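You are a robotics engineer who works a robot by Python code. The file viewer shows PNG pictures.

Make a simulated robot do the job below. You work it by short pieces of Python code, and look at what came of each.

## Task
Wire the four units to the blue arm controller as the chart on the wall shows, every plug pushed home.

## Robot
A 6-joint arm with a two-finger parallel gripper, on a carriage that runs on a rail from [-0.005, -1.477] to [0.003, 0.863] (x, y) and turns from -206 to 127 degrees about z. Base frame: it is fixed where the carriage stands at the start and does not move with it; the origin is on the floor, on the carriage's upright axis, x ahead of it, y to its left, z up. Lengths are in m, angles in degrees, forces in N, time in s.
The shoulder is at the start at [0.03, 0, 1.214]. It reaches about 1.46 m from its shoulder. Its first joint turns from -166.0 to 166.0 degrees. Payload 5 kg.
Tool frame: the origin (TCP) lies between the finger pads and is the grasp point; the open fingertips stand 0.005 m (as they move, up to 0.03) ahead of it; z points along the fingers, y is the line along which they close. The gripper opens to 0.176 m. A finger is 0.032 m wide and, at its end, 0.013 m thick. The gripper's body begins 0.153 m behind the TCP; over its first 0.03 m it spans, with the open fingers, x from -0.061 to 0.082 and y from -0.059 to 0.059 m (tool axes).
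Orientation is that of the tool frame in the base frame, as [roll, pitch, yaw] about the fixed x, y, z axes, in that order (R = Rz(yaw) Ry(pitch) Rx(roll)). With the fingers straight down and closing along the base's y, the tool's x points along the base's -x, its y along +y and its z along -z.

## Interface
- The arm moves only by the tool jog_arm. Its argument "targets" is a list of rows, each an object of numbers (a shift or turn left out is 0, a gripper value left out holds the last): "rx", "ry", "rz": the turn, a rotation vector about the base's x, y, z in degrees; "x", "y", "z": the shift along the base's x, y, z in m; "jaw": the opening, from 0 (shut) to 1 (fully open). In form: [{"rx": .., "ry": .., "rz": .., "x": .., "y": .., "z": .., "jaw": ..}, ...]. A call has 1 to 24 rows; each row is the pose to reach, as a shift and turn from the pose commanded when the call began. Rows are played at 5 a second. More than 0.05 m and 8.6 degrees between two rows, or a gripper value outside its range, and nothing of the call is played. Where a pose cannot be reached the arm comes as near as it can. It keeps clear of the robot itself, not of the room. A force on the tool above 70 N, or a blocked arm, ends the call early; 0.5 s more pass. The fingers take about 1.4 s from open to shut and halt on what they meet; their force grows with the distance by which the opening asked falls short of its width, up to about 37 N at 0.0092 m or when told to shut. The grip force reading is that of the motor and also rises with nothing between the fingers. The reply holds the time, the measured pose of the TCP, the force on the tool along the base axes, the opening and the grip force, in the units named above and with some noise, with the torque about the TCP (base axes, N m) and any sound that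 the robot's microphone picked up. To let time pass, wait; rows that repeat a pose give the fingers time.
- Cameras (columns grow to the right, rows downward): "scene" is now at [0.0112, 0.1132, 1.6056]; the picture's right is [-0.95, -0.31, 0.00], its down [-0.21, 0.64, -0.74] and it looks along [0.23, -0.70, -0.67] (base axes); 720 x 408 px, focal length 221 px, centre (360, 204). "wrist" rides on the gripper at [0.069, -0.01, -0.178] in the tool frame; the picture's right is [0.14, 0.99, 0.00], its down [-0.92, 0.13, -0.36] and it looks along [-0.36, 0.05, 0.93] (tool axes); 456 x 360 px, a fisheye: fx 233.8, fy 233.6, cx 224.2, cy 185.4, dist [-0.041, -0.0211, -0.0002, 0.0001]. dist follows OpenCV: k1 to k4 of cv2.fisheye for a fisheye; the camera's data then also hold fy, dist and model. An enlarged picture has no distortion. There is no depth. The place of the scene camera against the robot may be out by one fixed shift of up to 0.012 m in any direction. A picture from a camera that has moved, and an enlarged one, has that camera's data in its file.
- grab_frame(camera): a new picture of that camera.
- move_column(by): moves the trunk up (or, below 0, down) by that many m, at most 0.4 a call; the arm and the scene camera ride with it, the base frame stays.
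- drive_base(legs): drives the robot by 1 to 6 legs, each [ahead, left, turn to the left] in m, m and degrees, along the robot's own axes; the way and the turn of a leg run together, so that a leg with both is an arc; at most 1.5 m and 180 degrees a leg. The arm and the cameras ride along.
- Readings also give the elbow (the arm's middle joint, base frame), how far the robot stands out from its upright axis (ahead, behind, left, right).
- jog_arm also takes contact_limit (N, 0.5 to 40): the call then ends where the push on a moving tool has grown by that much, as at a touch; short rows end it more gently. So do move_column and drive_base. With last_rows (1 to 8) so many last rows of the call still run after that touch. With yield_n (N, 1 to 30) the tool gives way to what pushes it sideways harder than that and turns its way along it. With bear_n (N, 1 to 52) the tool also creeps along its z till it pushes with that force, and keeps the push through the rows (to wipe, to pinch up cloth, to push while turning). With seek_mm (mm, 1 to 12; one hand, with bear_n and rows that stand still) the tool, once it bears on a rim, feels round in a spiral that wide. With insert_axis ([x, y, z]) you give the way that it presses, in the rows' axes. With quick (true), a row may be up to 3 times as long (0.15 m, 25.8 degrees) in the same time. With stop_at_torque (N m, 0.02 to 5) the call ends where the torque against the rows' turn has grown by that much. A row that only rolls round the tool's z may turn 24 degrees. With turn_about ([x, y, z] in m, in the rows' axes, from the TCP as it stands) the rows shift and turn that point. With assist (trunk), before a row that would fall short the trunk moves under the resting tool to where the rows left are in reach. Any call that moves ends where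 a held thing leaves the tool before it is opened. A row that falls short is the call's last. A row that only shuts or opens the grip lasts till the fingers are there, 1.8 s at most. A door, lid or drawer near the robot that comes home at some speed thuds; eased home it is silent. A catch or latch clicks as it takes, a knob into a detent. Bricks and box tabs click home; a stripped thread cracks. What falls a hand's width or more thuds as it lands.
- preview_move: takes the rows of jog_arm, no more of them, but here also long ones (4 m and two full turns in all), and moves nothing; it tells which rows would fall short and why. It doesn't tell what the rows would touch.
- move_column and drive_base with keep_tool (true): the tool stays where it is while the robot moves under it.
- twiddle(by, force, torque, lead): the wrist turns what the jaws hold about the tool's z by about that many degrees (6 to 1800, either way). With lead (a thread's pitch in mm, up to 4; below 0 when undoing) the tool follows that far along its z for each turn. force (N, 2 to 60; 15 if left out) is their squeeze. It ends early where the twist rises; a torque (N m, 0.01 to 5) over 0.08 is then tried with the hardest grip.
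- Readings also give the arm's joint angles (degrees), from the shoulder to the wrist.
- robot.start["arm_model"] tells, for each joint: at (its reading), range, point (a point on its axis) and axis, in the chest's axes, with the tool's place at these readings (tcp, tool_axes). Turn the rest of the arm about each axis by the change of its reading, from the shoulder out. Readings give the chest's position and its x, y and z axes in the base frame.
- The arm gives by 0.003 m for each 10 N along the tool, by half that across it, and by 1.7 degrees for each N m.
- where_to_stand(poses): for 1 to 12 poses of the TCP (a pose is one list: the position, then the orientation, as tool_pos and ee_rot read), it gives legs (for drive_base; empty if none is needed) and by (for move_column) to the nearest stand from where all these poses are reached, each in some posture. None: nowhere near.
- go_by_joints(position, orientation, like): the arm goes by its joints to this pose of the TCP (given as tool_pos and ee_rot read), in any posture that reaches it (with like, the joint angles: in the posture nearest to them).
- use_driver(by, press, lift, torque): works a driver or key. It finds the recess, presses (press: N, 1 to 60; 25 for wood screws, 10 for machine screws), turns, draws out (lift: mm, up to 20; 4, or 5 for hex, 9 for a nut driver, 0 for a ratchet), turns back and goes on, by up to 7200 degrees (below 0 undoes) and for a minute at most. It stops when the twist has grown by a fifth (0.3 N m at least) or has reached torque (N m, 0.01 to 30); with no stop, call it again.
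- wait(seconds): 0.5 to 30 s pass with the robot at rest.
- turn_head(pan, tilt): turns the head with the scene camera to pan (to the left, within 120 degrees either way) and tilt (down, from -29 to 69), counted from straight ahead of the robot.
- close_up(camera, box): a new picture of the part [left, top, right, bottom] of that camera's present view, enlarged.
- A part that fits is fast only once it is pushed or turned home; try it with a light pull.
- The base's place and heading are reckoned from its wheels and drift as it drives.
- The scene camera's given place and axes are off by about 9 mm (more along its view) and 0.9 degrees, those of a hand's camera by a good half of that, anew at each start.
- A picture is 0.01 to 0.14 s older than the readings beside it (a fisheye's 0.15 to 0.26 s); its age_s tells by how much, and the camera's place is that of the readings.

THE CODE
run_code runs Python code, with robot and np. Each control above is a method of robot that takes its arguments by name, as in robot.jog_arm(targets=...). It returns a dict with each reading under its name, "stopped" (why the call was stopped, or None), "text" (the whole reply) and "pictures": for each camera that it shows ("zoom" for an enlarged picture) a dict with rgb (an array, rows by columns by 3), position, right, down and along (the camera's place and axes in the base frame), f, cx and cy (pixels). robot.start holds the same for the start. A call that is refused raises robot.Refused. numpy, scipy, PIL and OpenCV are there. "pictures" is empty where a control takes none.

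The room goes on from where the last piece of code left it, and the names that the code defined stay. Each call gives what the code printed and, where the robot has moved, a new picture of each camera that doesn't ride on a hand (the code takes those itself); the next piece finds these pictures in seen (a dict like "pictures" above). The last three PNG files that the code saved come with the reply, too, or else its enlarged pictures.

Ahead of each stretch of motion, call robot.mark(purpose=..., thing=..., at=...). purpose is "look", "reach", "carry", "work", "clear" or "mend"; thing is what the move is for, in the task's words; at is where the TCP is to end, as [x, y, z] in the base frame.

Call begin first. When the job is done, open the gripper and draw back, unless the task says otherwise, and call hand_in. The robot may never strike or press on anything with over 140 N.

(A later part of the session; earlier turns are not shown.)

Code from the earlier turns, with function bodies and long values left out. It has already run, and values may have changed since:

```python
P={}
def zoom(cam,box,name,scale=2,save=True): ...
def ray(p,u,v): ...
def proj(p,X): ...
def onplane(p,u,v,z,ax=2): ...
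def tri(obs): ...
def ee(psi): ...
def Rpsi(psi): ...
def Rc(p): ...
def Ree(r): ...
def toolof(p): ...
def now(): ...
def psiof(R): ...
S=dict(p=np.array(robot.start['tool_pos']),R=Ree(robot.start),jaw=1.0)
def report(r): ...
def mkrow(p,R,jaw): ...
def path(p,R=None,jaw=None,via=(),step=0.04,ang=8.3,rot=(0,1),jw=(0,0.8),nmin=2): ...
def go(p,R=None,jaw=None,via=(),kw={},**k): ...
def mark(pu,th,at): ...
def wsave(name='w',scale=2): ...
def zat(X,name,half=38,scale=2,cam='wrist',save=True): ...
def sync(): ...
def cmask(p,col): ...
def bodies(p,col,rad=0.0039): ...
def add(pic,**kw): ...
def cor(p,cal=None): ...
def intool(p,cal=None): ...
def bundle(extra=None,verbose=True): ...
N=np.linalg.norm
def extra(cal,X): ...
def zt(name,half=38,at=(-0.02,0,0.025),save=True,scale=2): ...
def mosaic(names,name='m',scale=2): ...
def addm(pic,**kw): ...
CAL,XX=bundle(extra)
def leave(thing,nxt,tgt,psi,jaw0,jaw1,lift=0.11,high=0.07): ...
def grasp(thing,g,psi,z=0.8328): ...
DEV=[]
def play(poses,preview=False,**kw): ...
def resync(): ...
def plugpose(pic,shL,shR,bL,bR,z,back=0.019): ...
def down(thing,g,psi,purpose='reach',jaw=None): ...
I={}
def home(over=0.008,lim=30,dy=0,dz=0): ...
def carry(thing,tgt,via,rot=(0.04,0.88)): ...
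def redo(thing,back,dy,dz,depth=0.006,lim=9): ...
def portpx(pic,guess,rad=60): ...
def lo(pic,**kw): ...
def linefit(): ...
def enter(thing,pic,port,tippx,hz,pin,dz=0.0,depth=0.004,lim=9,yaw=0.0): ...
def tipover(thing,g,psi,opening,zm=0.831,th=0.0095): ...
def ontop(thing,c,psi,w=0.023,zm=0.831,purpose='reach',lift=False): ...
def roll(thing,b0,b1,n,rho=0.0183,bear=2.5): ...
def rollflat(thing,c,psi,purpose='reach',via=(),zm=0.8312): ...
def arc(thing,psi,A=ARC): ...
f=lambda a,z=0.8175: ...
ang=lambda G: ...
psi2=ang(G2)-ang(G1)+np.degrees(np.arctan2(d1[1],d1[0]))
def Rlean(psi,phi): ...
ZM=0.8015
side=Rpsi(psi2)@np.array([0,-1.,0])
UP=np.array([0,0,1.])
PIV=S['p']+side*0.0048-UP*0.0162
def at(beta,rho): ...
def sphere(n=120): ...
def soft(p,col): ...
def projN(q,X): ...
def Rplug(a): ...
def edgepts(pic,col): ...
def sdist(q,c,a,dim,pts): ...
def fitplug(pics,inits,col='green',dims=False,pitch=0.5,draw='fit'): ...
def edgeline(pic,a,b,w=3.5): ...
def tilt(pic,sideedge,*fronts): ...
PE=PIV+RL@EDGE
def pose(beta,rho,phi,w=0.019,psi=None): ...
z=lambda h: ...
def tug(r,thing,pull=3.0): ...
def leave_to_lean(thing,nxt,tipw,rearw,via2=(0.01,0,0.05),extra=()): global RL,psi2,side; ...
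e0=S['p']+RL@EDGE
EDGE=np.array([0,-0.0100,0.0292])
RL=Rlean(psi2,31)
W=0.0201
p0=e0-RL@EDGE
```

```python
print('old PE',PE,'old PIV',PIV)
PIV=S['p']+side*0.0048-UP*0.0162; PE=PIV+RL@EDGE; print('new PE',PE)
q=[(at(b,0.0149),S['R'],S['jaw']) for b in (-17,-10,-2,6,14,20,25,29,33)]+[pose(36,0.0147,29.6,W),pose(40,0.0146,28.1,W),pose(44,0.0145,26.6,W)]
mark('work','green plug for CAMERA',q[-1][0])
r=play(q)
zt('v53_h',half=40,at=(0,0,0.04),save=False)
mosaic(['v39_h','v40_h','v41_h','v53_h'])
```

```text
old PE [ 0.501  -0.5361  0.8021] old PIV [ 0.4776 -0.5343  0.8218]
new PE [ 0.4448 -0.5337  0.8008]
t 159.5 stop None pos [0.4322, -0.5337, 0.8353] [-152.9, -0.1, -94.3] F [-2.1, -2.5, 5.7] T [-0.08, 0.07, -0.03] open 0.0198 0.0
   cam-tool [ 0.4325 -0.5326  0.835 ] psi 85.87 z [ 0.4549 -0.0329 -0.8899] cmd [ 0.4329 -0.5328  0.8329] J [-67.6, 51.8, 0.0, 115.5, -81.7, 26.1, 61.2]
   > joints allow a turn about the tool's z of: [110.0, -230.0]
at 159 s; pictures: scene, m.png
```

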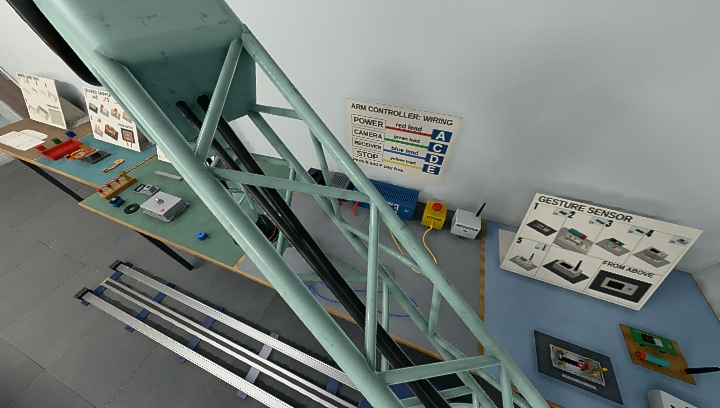

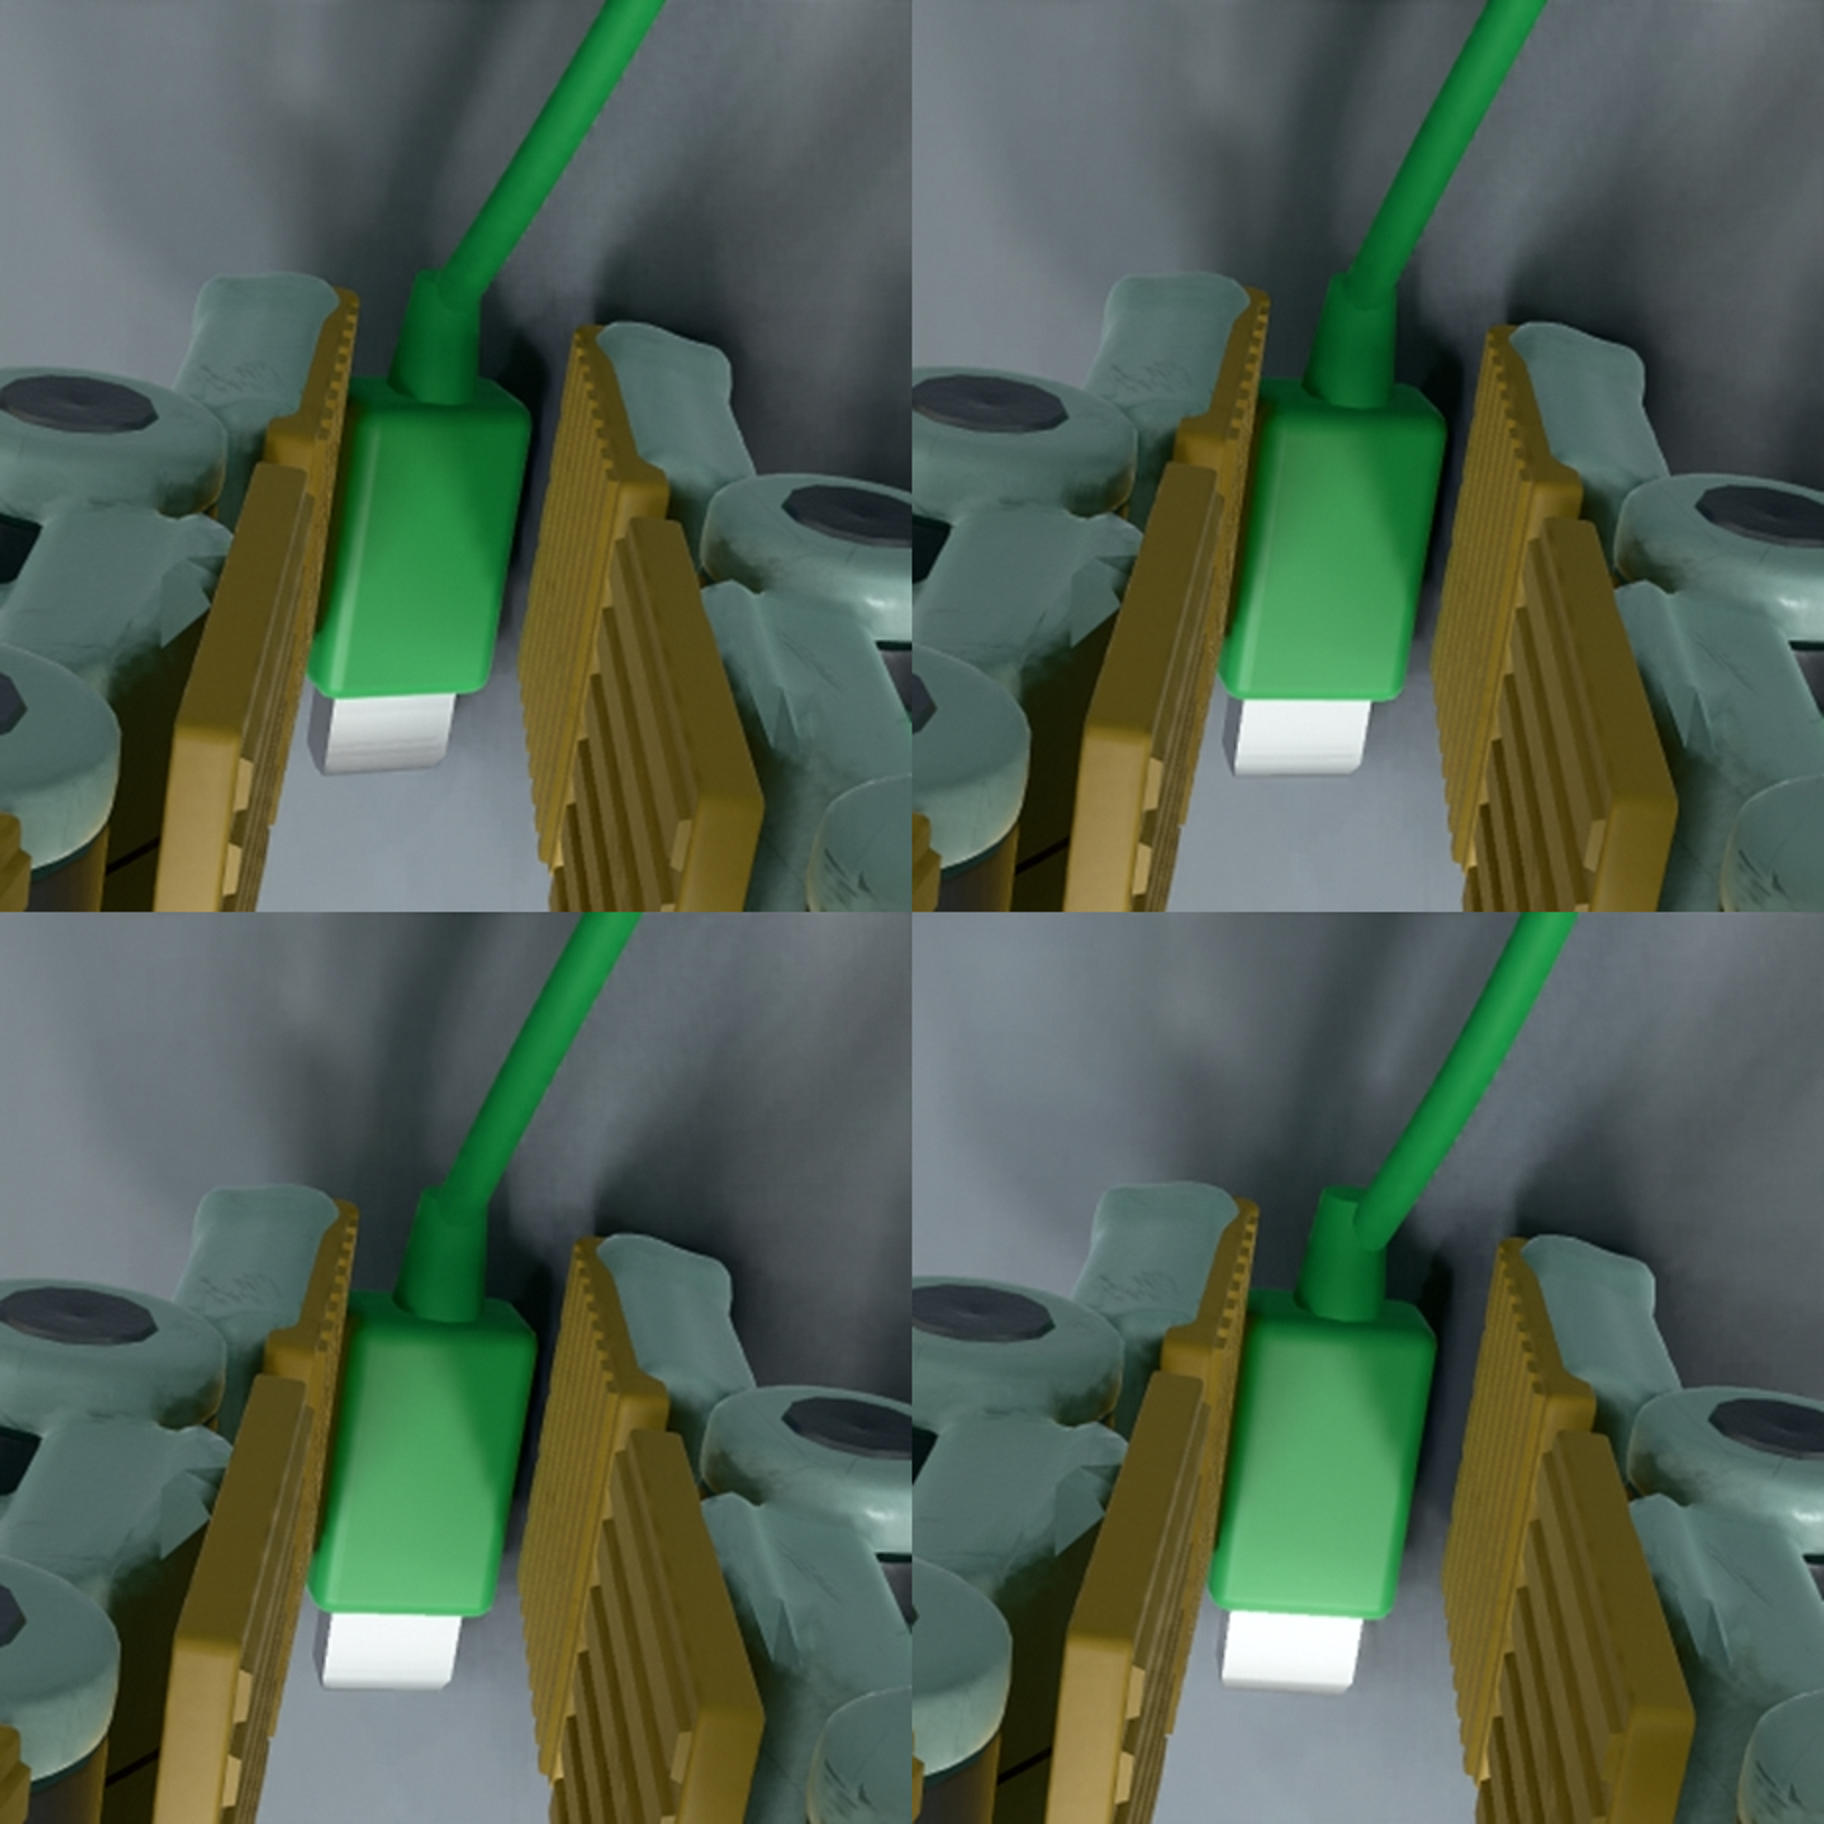

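```python
mark('reach','green plug for CAMERA',S['p'])
r=play([(S['p'],S['R'],0.014/0.176)])
zt('v54_h',half=40,at=(0,0,0.04),save=False)
mosaic(['v42_h','v54_h','v43_h','v44_h'])
```

```text
t 160.0 stop None pos [0.4321, -0.5335, 0.8351] [-152.9, -0.2, -94.3] F [0.1, -0.2, 4.7] T [0.04, -0.01, 0.05] open 0.0184 14.1
   cam-tool [ 0.4324 -0.5323  0.8348] psi 85.84 z [ 0.4545 -0.0336 -0.8901] cmd [ 0.4329 -0.5328  0.8329] J [-67.6, 51.8, 0.0, 115.4, -81.5, 26.1, 61.0]
   > mean force: [-0.78, -1.74, 4.85]
   > joints allow a turn about the tool's z of: [110.0, -230.0]
at 160 s; pictures: scene, m.png
```

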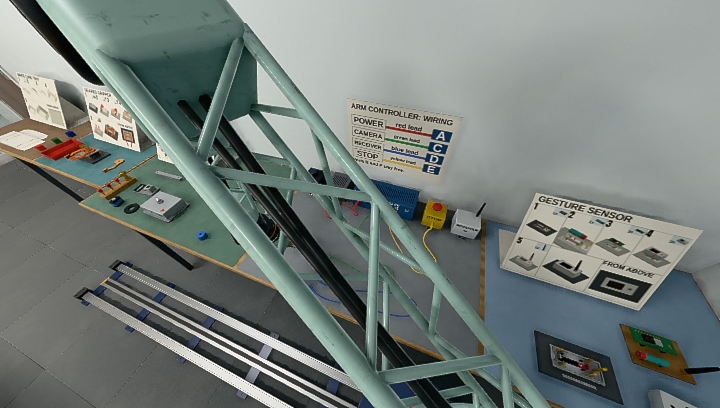

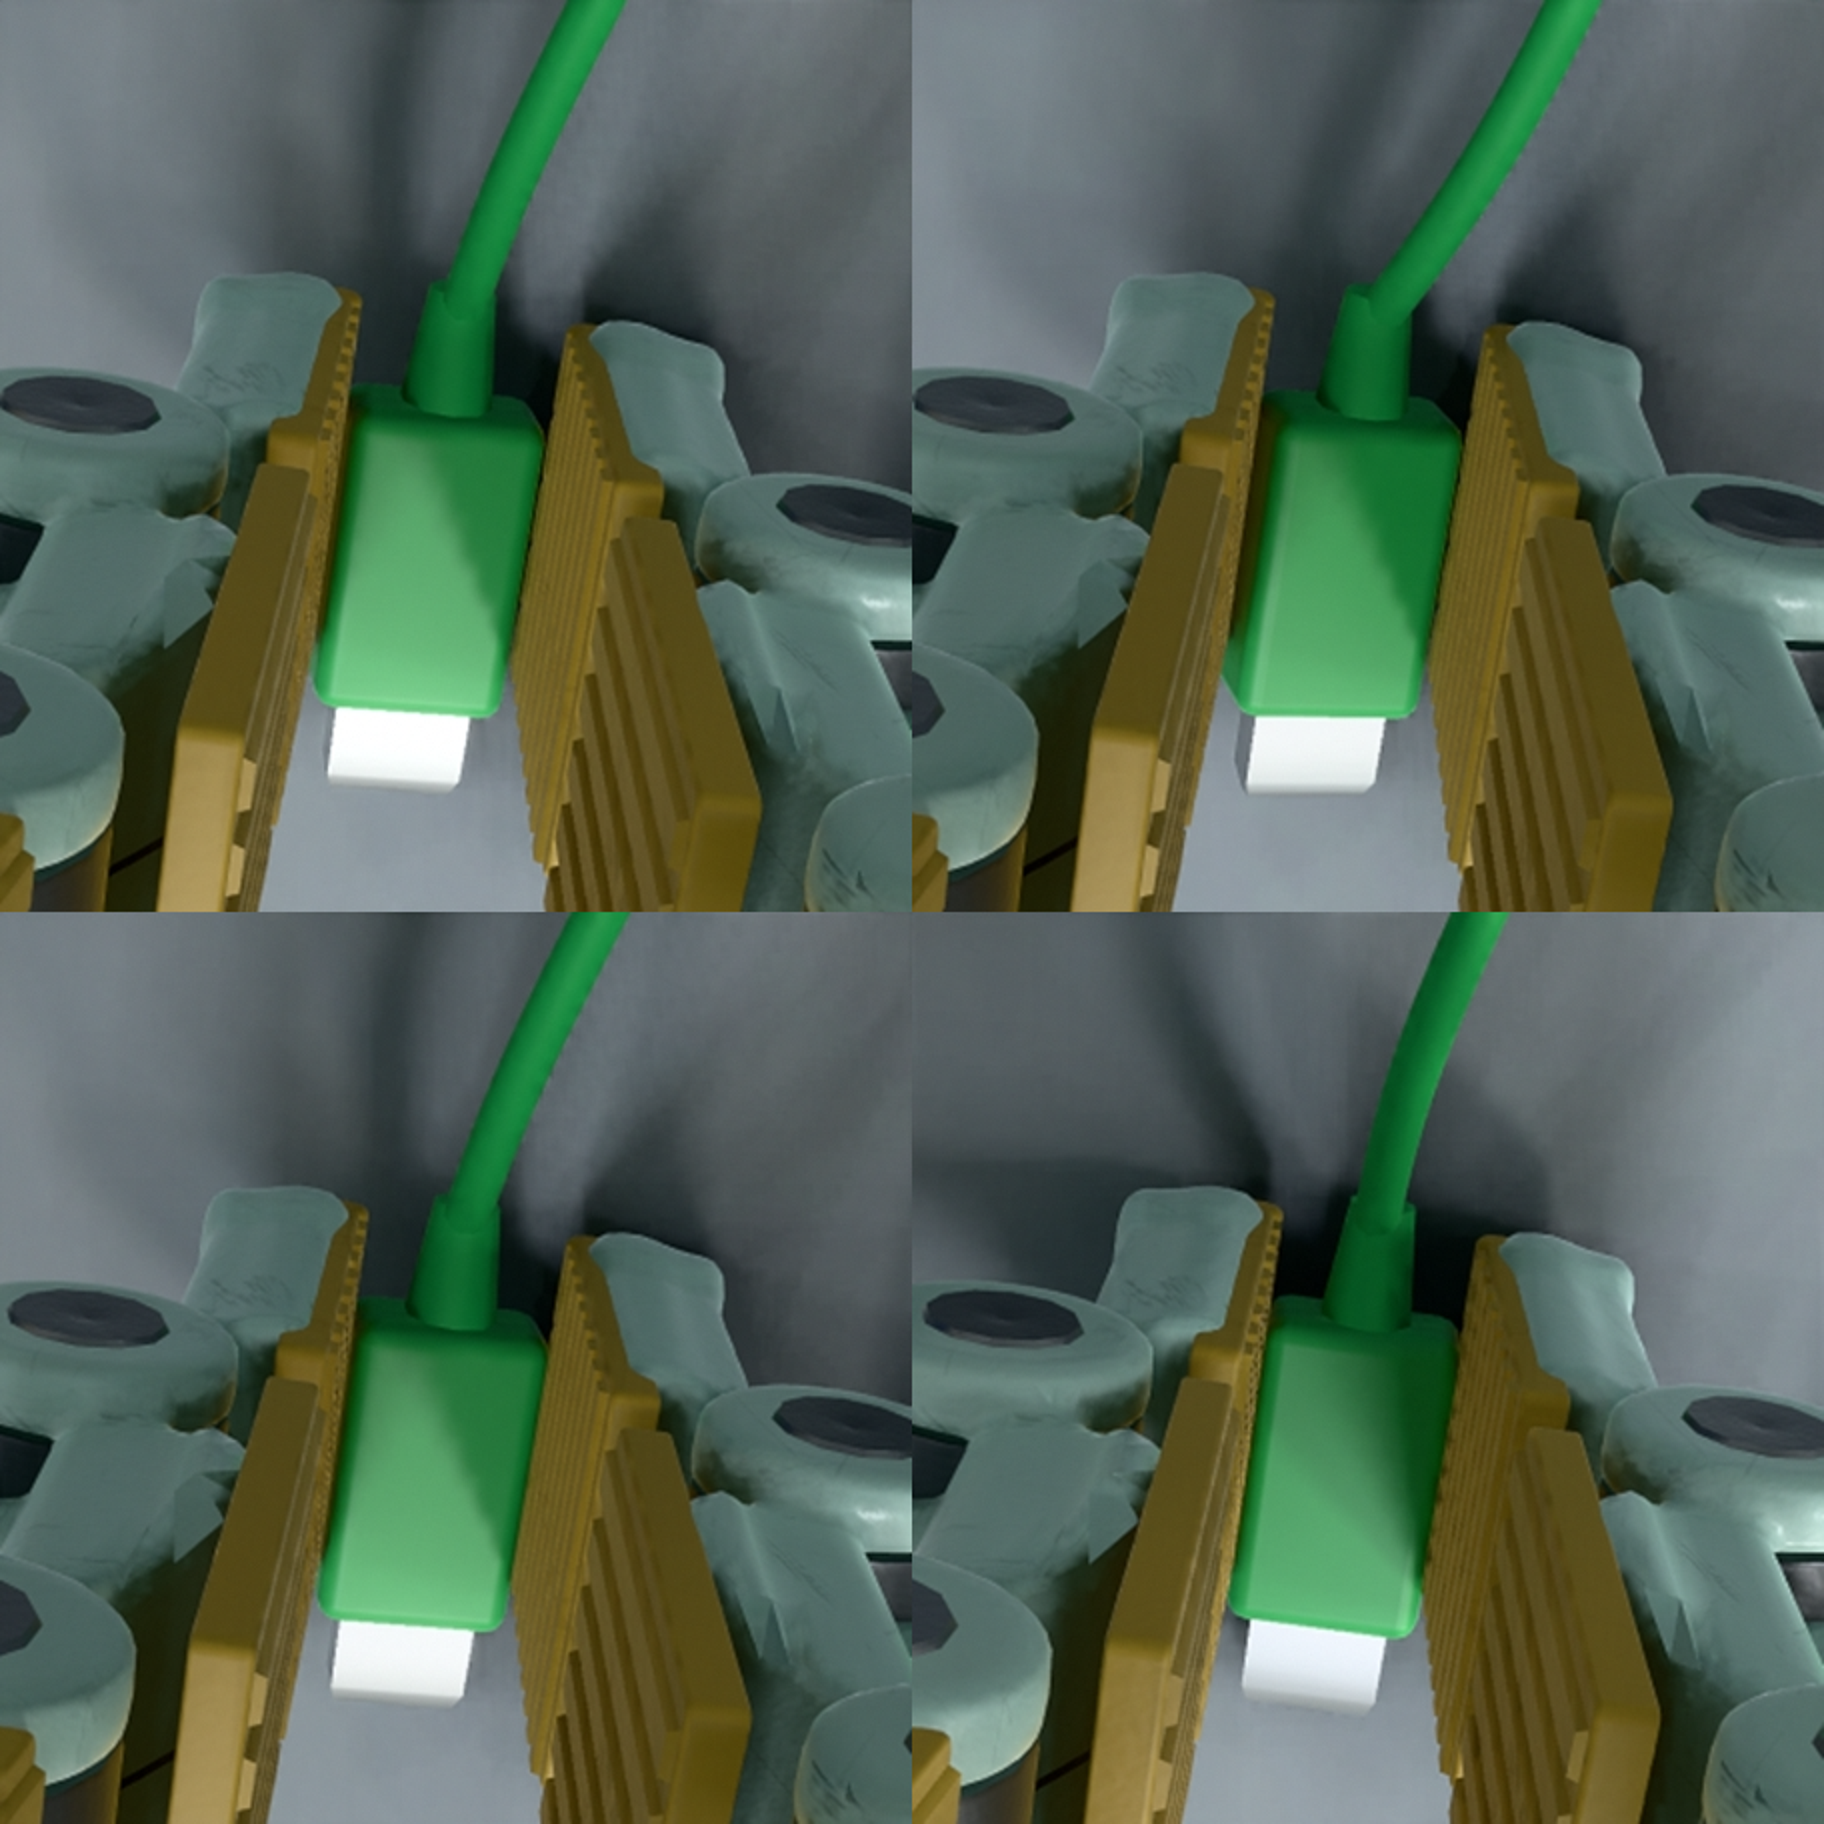

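```python
BR=np.array([0,0.006,0.0352]); c=S['p']+S['R']@BR; c1=c.copy(); c1[2]=ZM-0.0045; print(c,c1)
q=[(c+(c1-c)*(i+1)/5-Rlean(psi2,phi)@BR, Rlean(psi2,phi), S['jaw']) for i,phi in enumerate((22,17,11,5,0))]
mark('work','green plug for CAMERA',q[-1][0])
r=play(q)
zt('v55_h',half=40,at=(0,0,0.04),save=False)
mosaic(['v44_h','v55_h'])
```

```text
[ 0.4432 -0.5336  0.7987] [ 0.4432 -0.5336  0.797 ]
t 161.8 stop None pos [0.4489, -0.5355, 0.832] [-179.6, -0.3, -94.4] F [0.6, 0.8, -0.4] T [0.02, 0.15, 0.01] open 0.0172 10.8
   cam-tool [ 0.4501 -0.5347  0.8328] psi 85.64 z [ 0.0092 -0.0048 -0.9999] cmd [ 0.4492 -0.534   0.8322] J [-55.5, 51.3, 0.0, 106.7, -1.7, 22.0, -27.9]
   > joints allow a turn about the tool's z of: [200.0, -140.0]
at 162 s; pictures: scene, m.png
```

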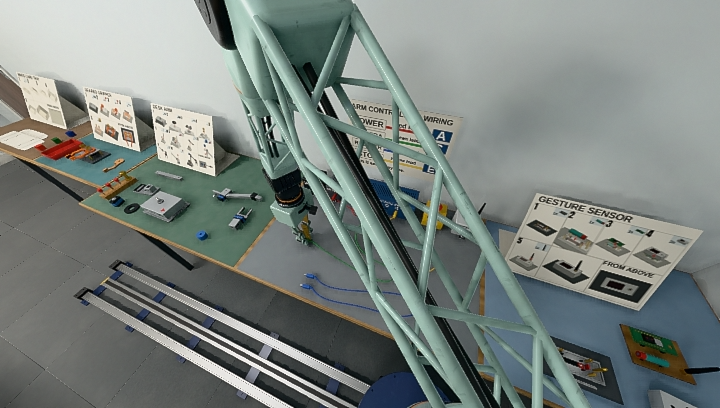

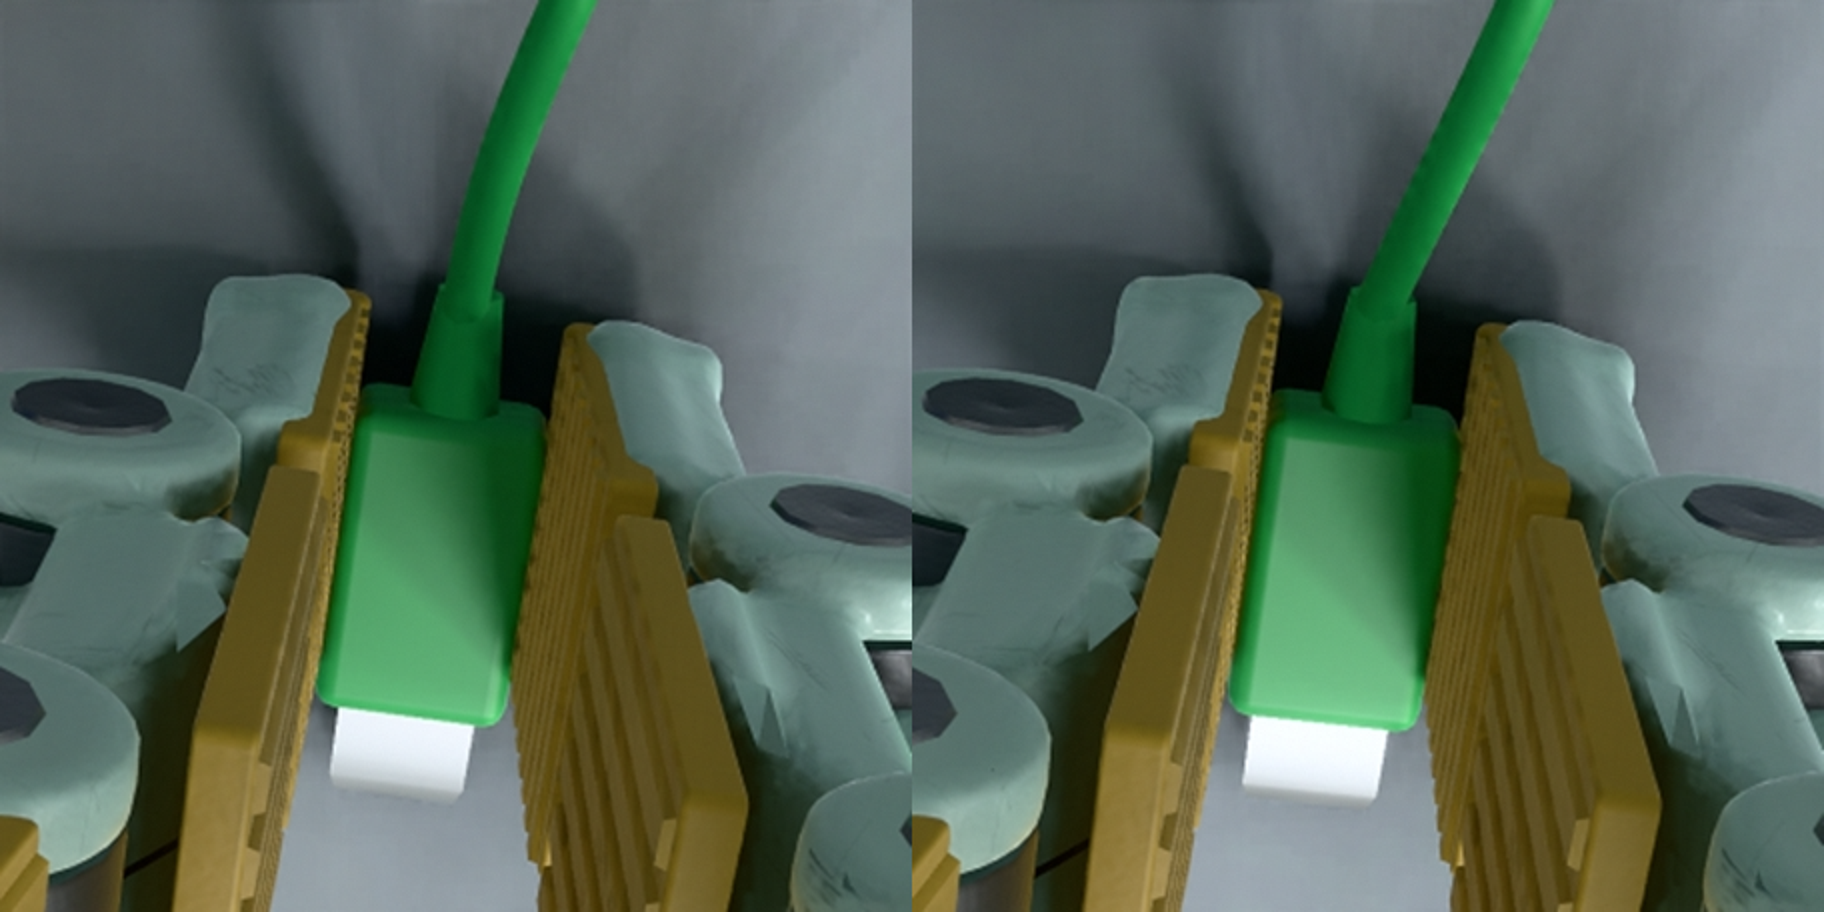

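```python
def seat(thing):
    p=S['p'].copy(); z=lambda h:np.array([p[0],p[1],h]); R=S['R']; j=S['jaw']
    mark('reach',thing,z(0.8295))
    return play([(z(0.8305),R,j),(z(0.828),R,j),(z(0.8265),R,j),(z(0.8295),R,0.05),(z(0.8295),R,0)])
r=seat('green plug for CAMERA')
zt('v56_h',half=40,at=(0,0,0.04),save=False)
zat(np.array([0.72,-0.424,0.87]),'v56_CAM',half=50,save=False)
mosaic(['v45_h','v56_h','v56_CAM','v46_CAM'])
zat(np.array([0.66,-0.5,0.85]),'sc',half=70,cam='scene')
```

```text
t 162.8 stop None pos [0.4486, -0.535, 0.8314] [-179.8, -0.4, -94.6] F [-0.5, -0.9, 3.9] T [-0.03, 0.06, 0.0] open 0.0167 30.4
   cam-tool [ 0.4492 -0.534   0.8315] psi 85.69 z [ 0.0046 -0.0052 -1.    ] cmd [ 0.4492 -0.534   0.8295] J [-55.4, 51.5, 0.0, 106.5, -1.1, 22.2, -28.5]
   > joints allow a turn about the tool's z of: [200.0, -140.0]
at 163 s; pictures: scene, m.png, sc.png
```

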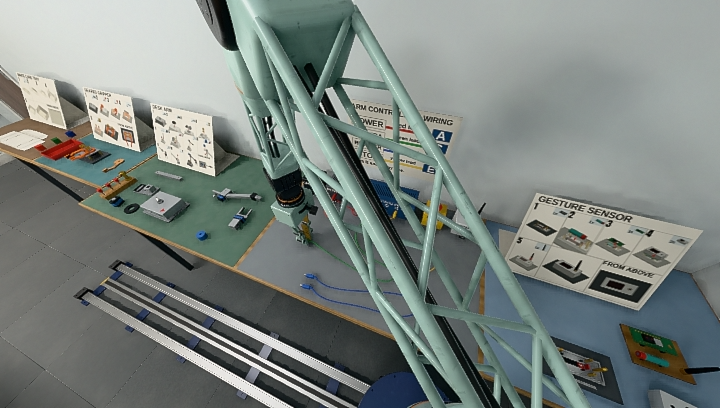

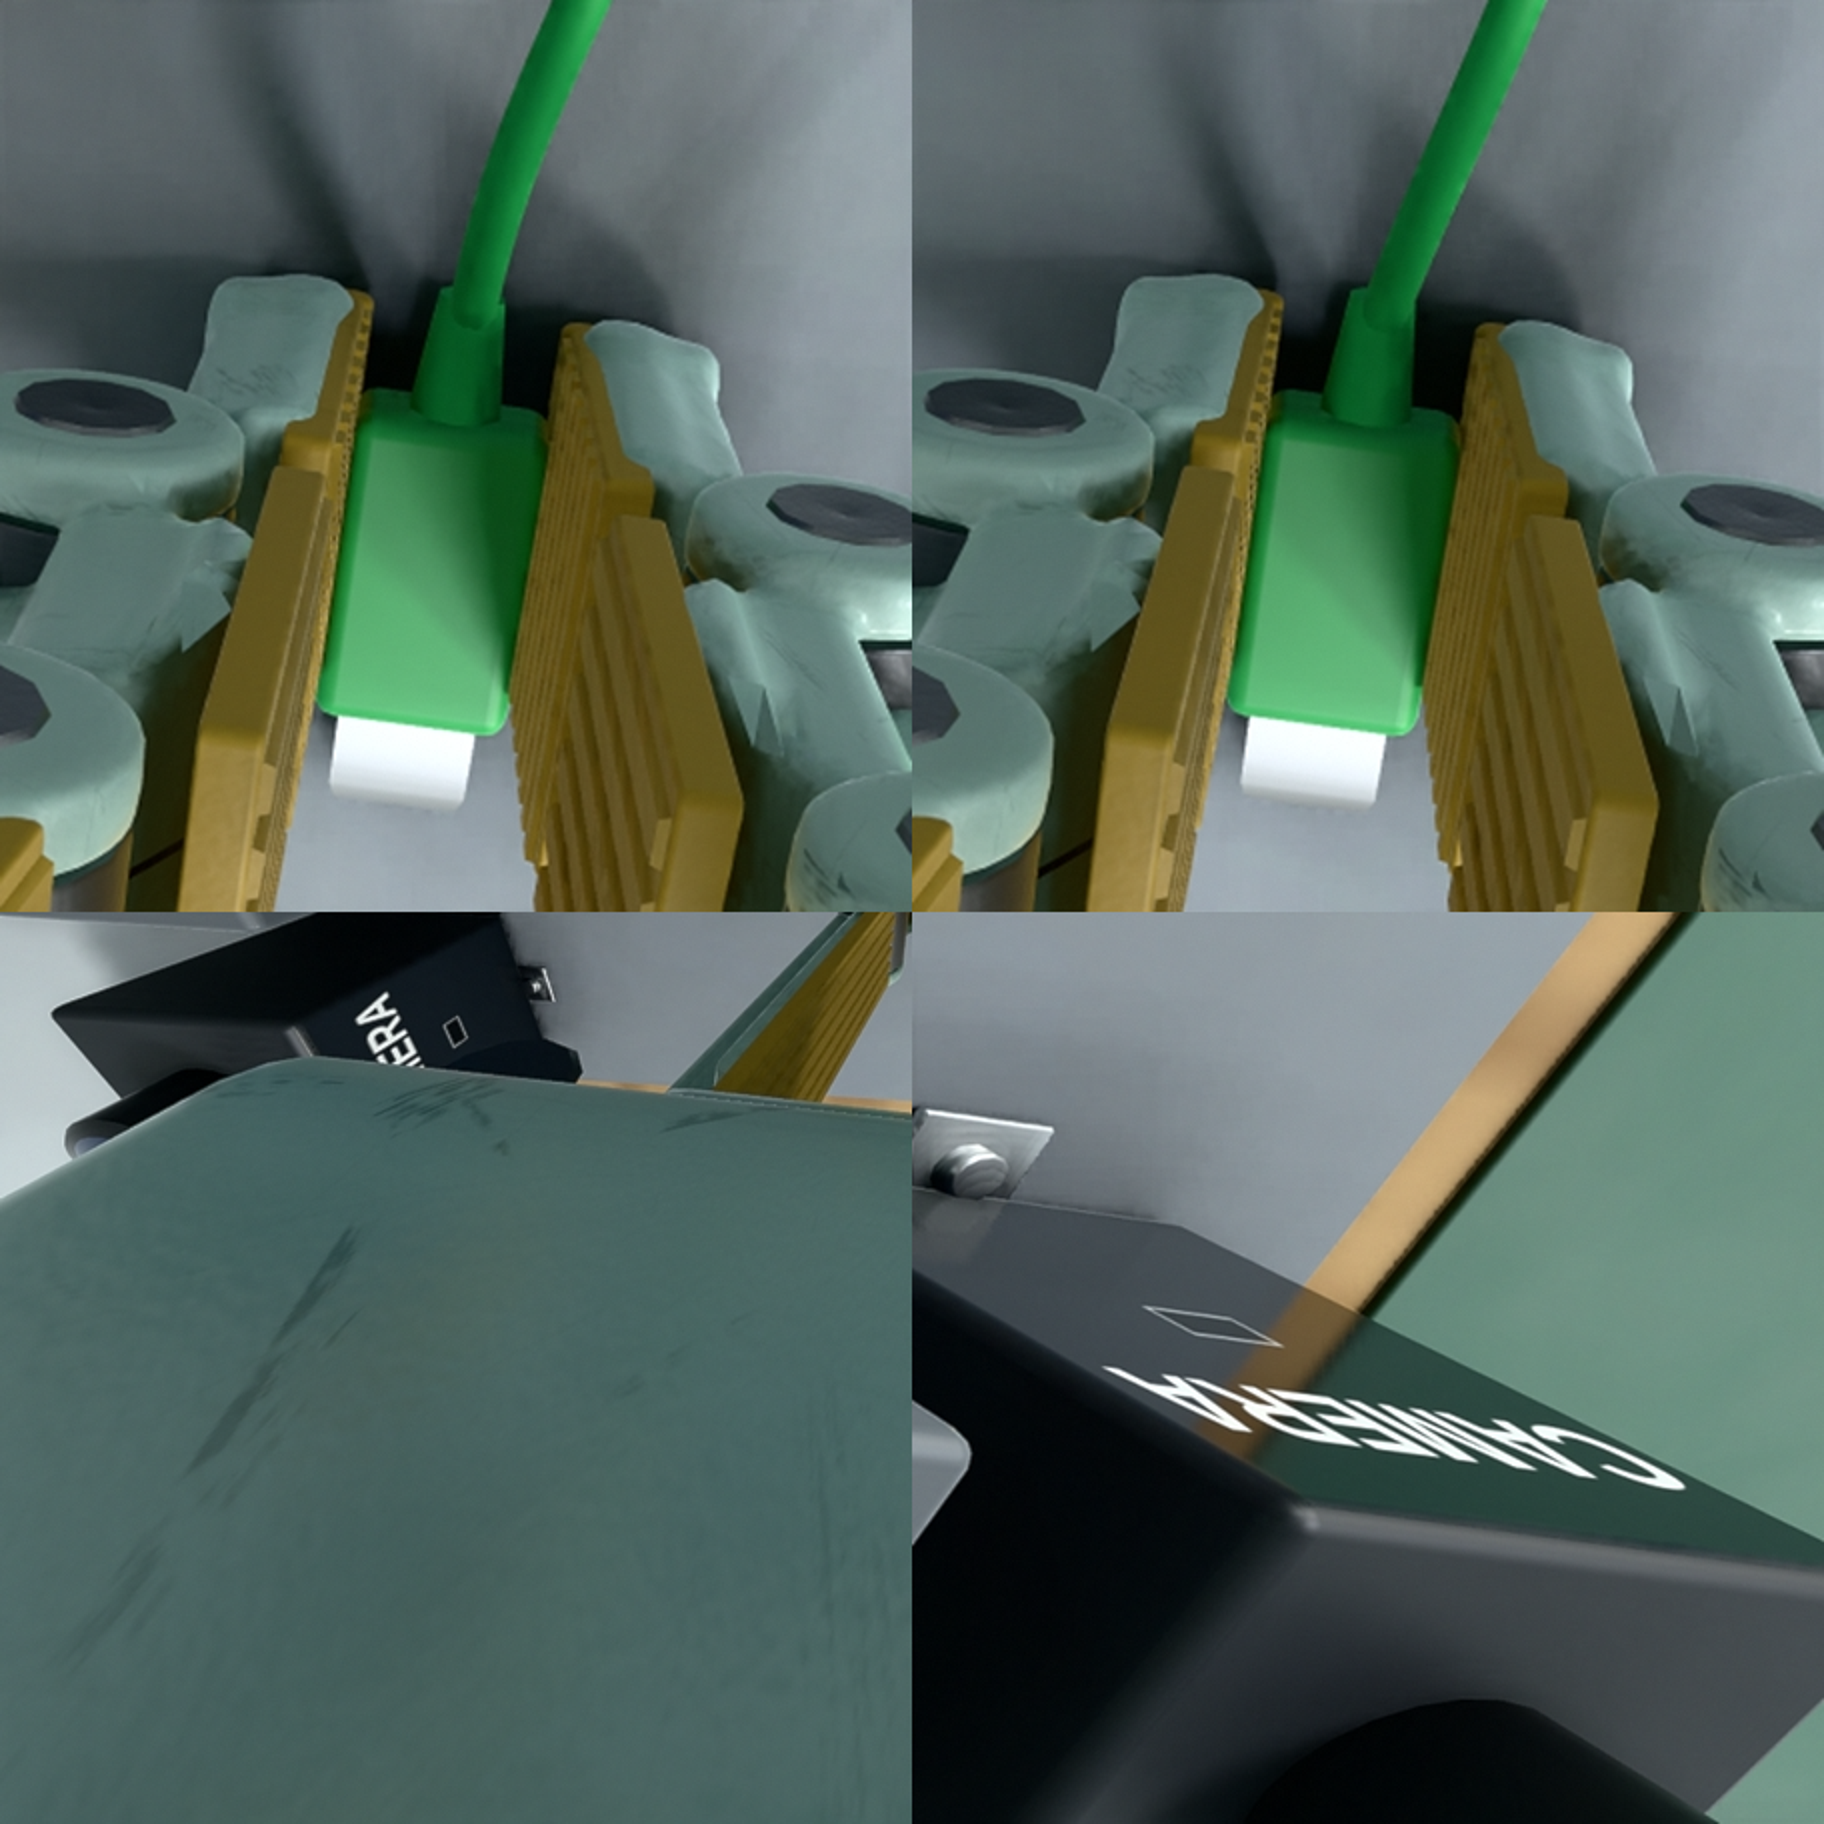

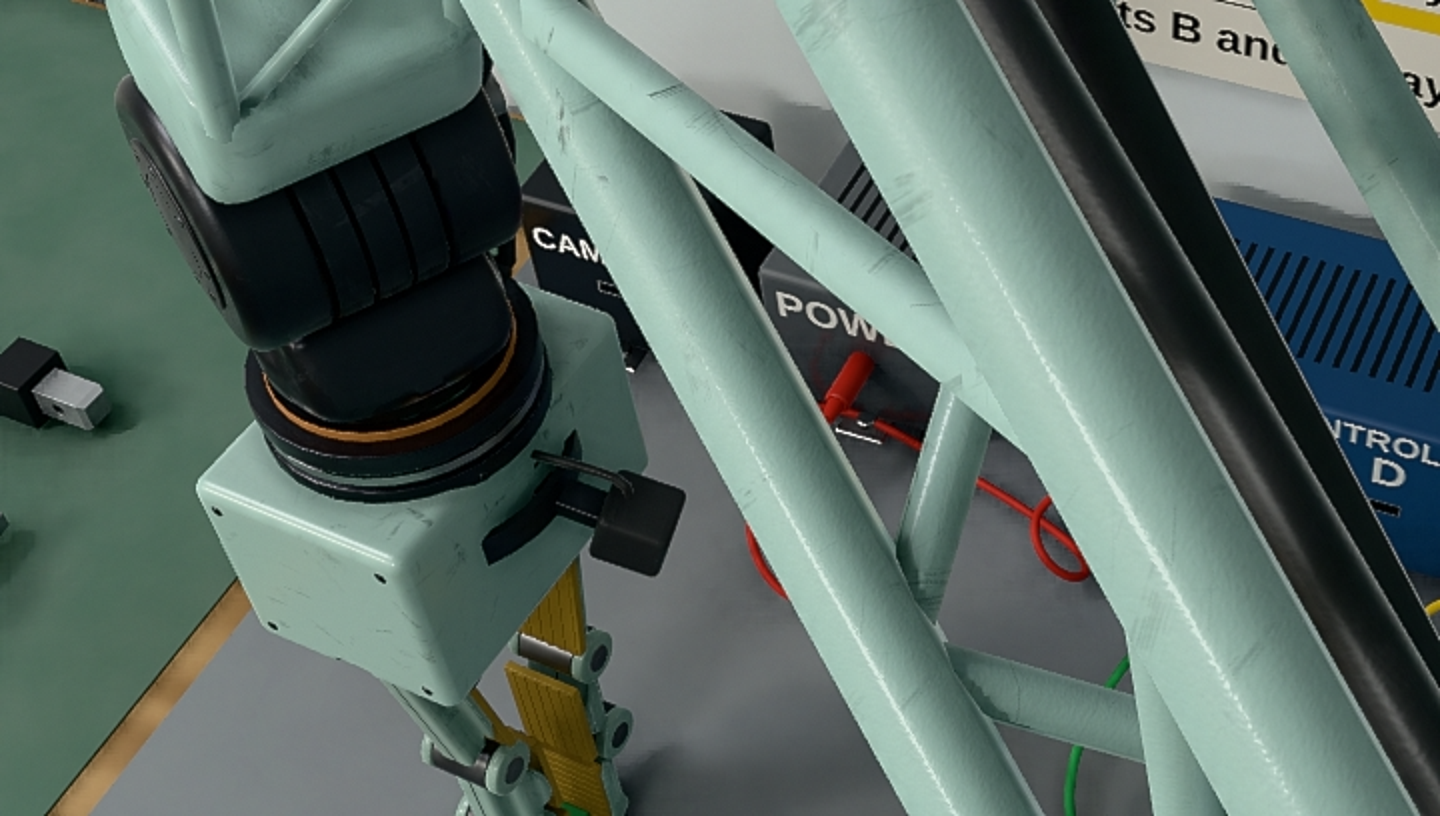

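```python
a=cor(P['v56_CAM']); b=cor(P['v46_CAM'])
def tri2(obs):
    A=np.zeros((3,3)); bb=np.zeros(3); rs=[ray(q,(u%912)/2,(v%912)/2) for q,u,v in obs]
    for o,d in rs: M=np.eye(3)-np.outer(d,d)/(d@d); A+=M; bb+=M@o
    X=np.linalg.solve(A,bb); return X,[N(np.cross(X-o,d/N(d))) for o,d in rs]
print(tri2([(a,455,1031),(b,1212,1326)]))
print('corner',tri2([(a,295,1030),(b,1305,1510)]))
o,d=ray(a,68/2,(1135-912)/2)
for x in (0.74,0.76,0.78): print(o+d*(x-o[0])/d[0])
print(I)
```

```text
(array([ 0.6991, -0.4228,  0.8386]), [np.float64(0.0011494167424580249), np.float64(0.001149416742457984)])
corner (array([ 0.7015, -0.4623,  0.8807]), [np.float64(0.0006211129857993866), np.float64(0.0006211129857995318)])
[ 0.74   -0.4444  0.9116]
[ 0.76   -0.4332  0.9043]
[ 0.78   -0.4221  0.8971]
{'face': array([ 0.6677, -0.7574,  0.8678]), 'home': array([ 0.6772, -0.7574,  0.8678])}
at 163 s; pictures: none, as the robot has not moved
```

```python
tgt=np.array([0.662,-0.4235,0.8658])
r=carry('green plug for CAMERA',tgt,[tgt+[-0.11,0.0,0.03]])
zt('v57_h',half=22,at=(-0.03,0,0.025),save=False)
zat(np.array([0.6975,-0.713,0.84]),'v57_B',half=25,save=False)
zat(np.array([0.6975,-0.86,0.84]),'v57_F',half=25,save=False)
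mosaic(['v46_h','v57_h','v57_B','v57_F'])
```

```text
t 166.4 stop None pos [0.6604, -0.4228, 0.8649] [-179.4, -0.3, 179.6] F [0.2, -0.9, -0.2] T [-0.03, 0.08, 0.0] open 0.0172 30.8
   cam-tool [ 0.6613 -0.4217  0.8658] psi -0.25 z [-0.0036 -0.0091 -1.    ] cmd [ 0.662  -0.4235  0.8658] J [-48.6, 62.0, 0.0, 69.9, -0.2, 48.7, 49.7]
   > joints allow a turn about the tool's z of: [120.0, -220.0]
at 166 s; pictures: scene, m.png
```

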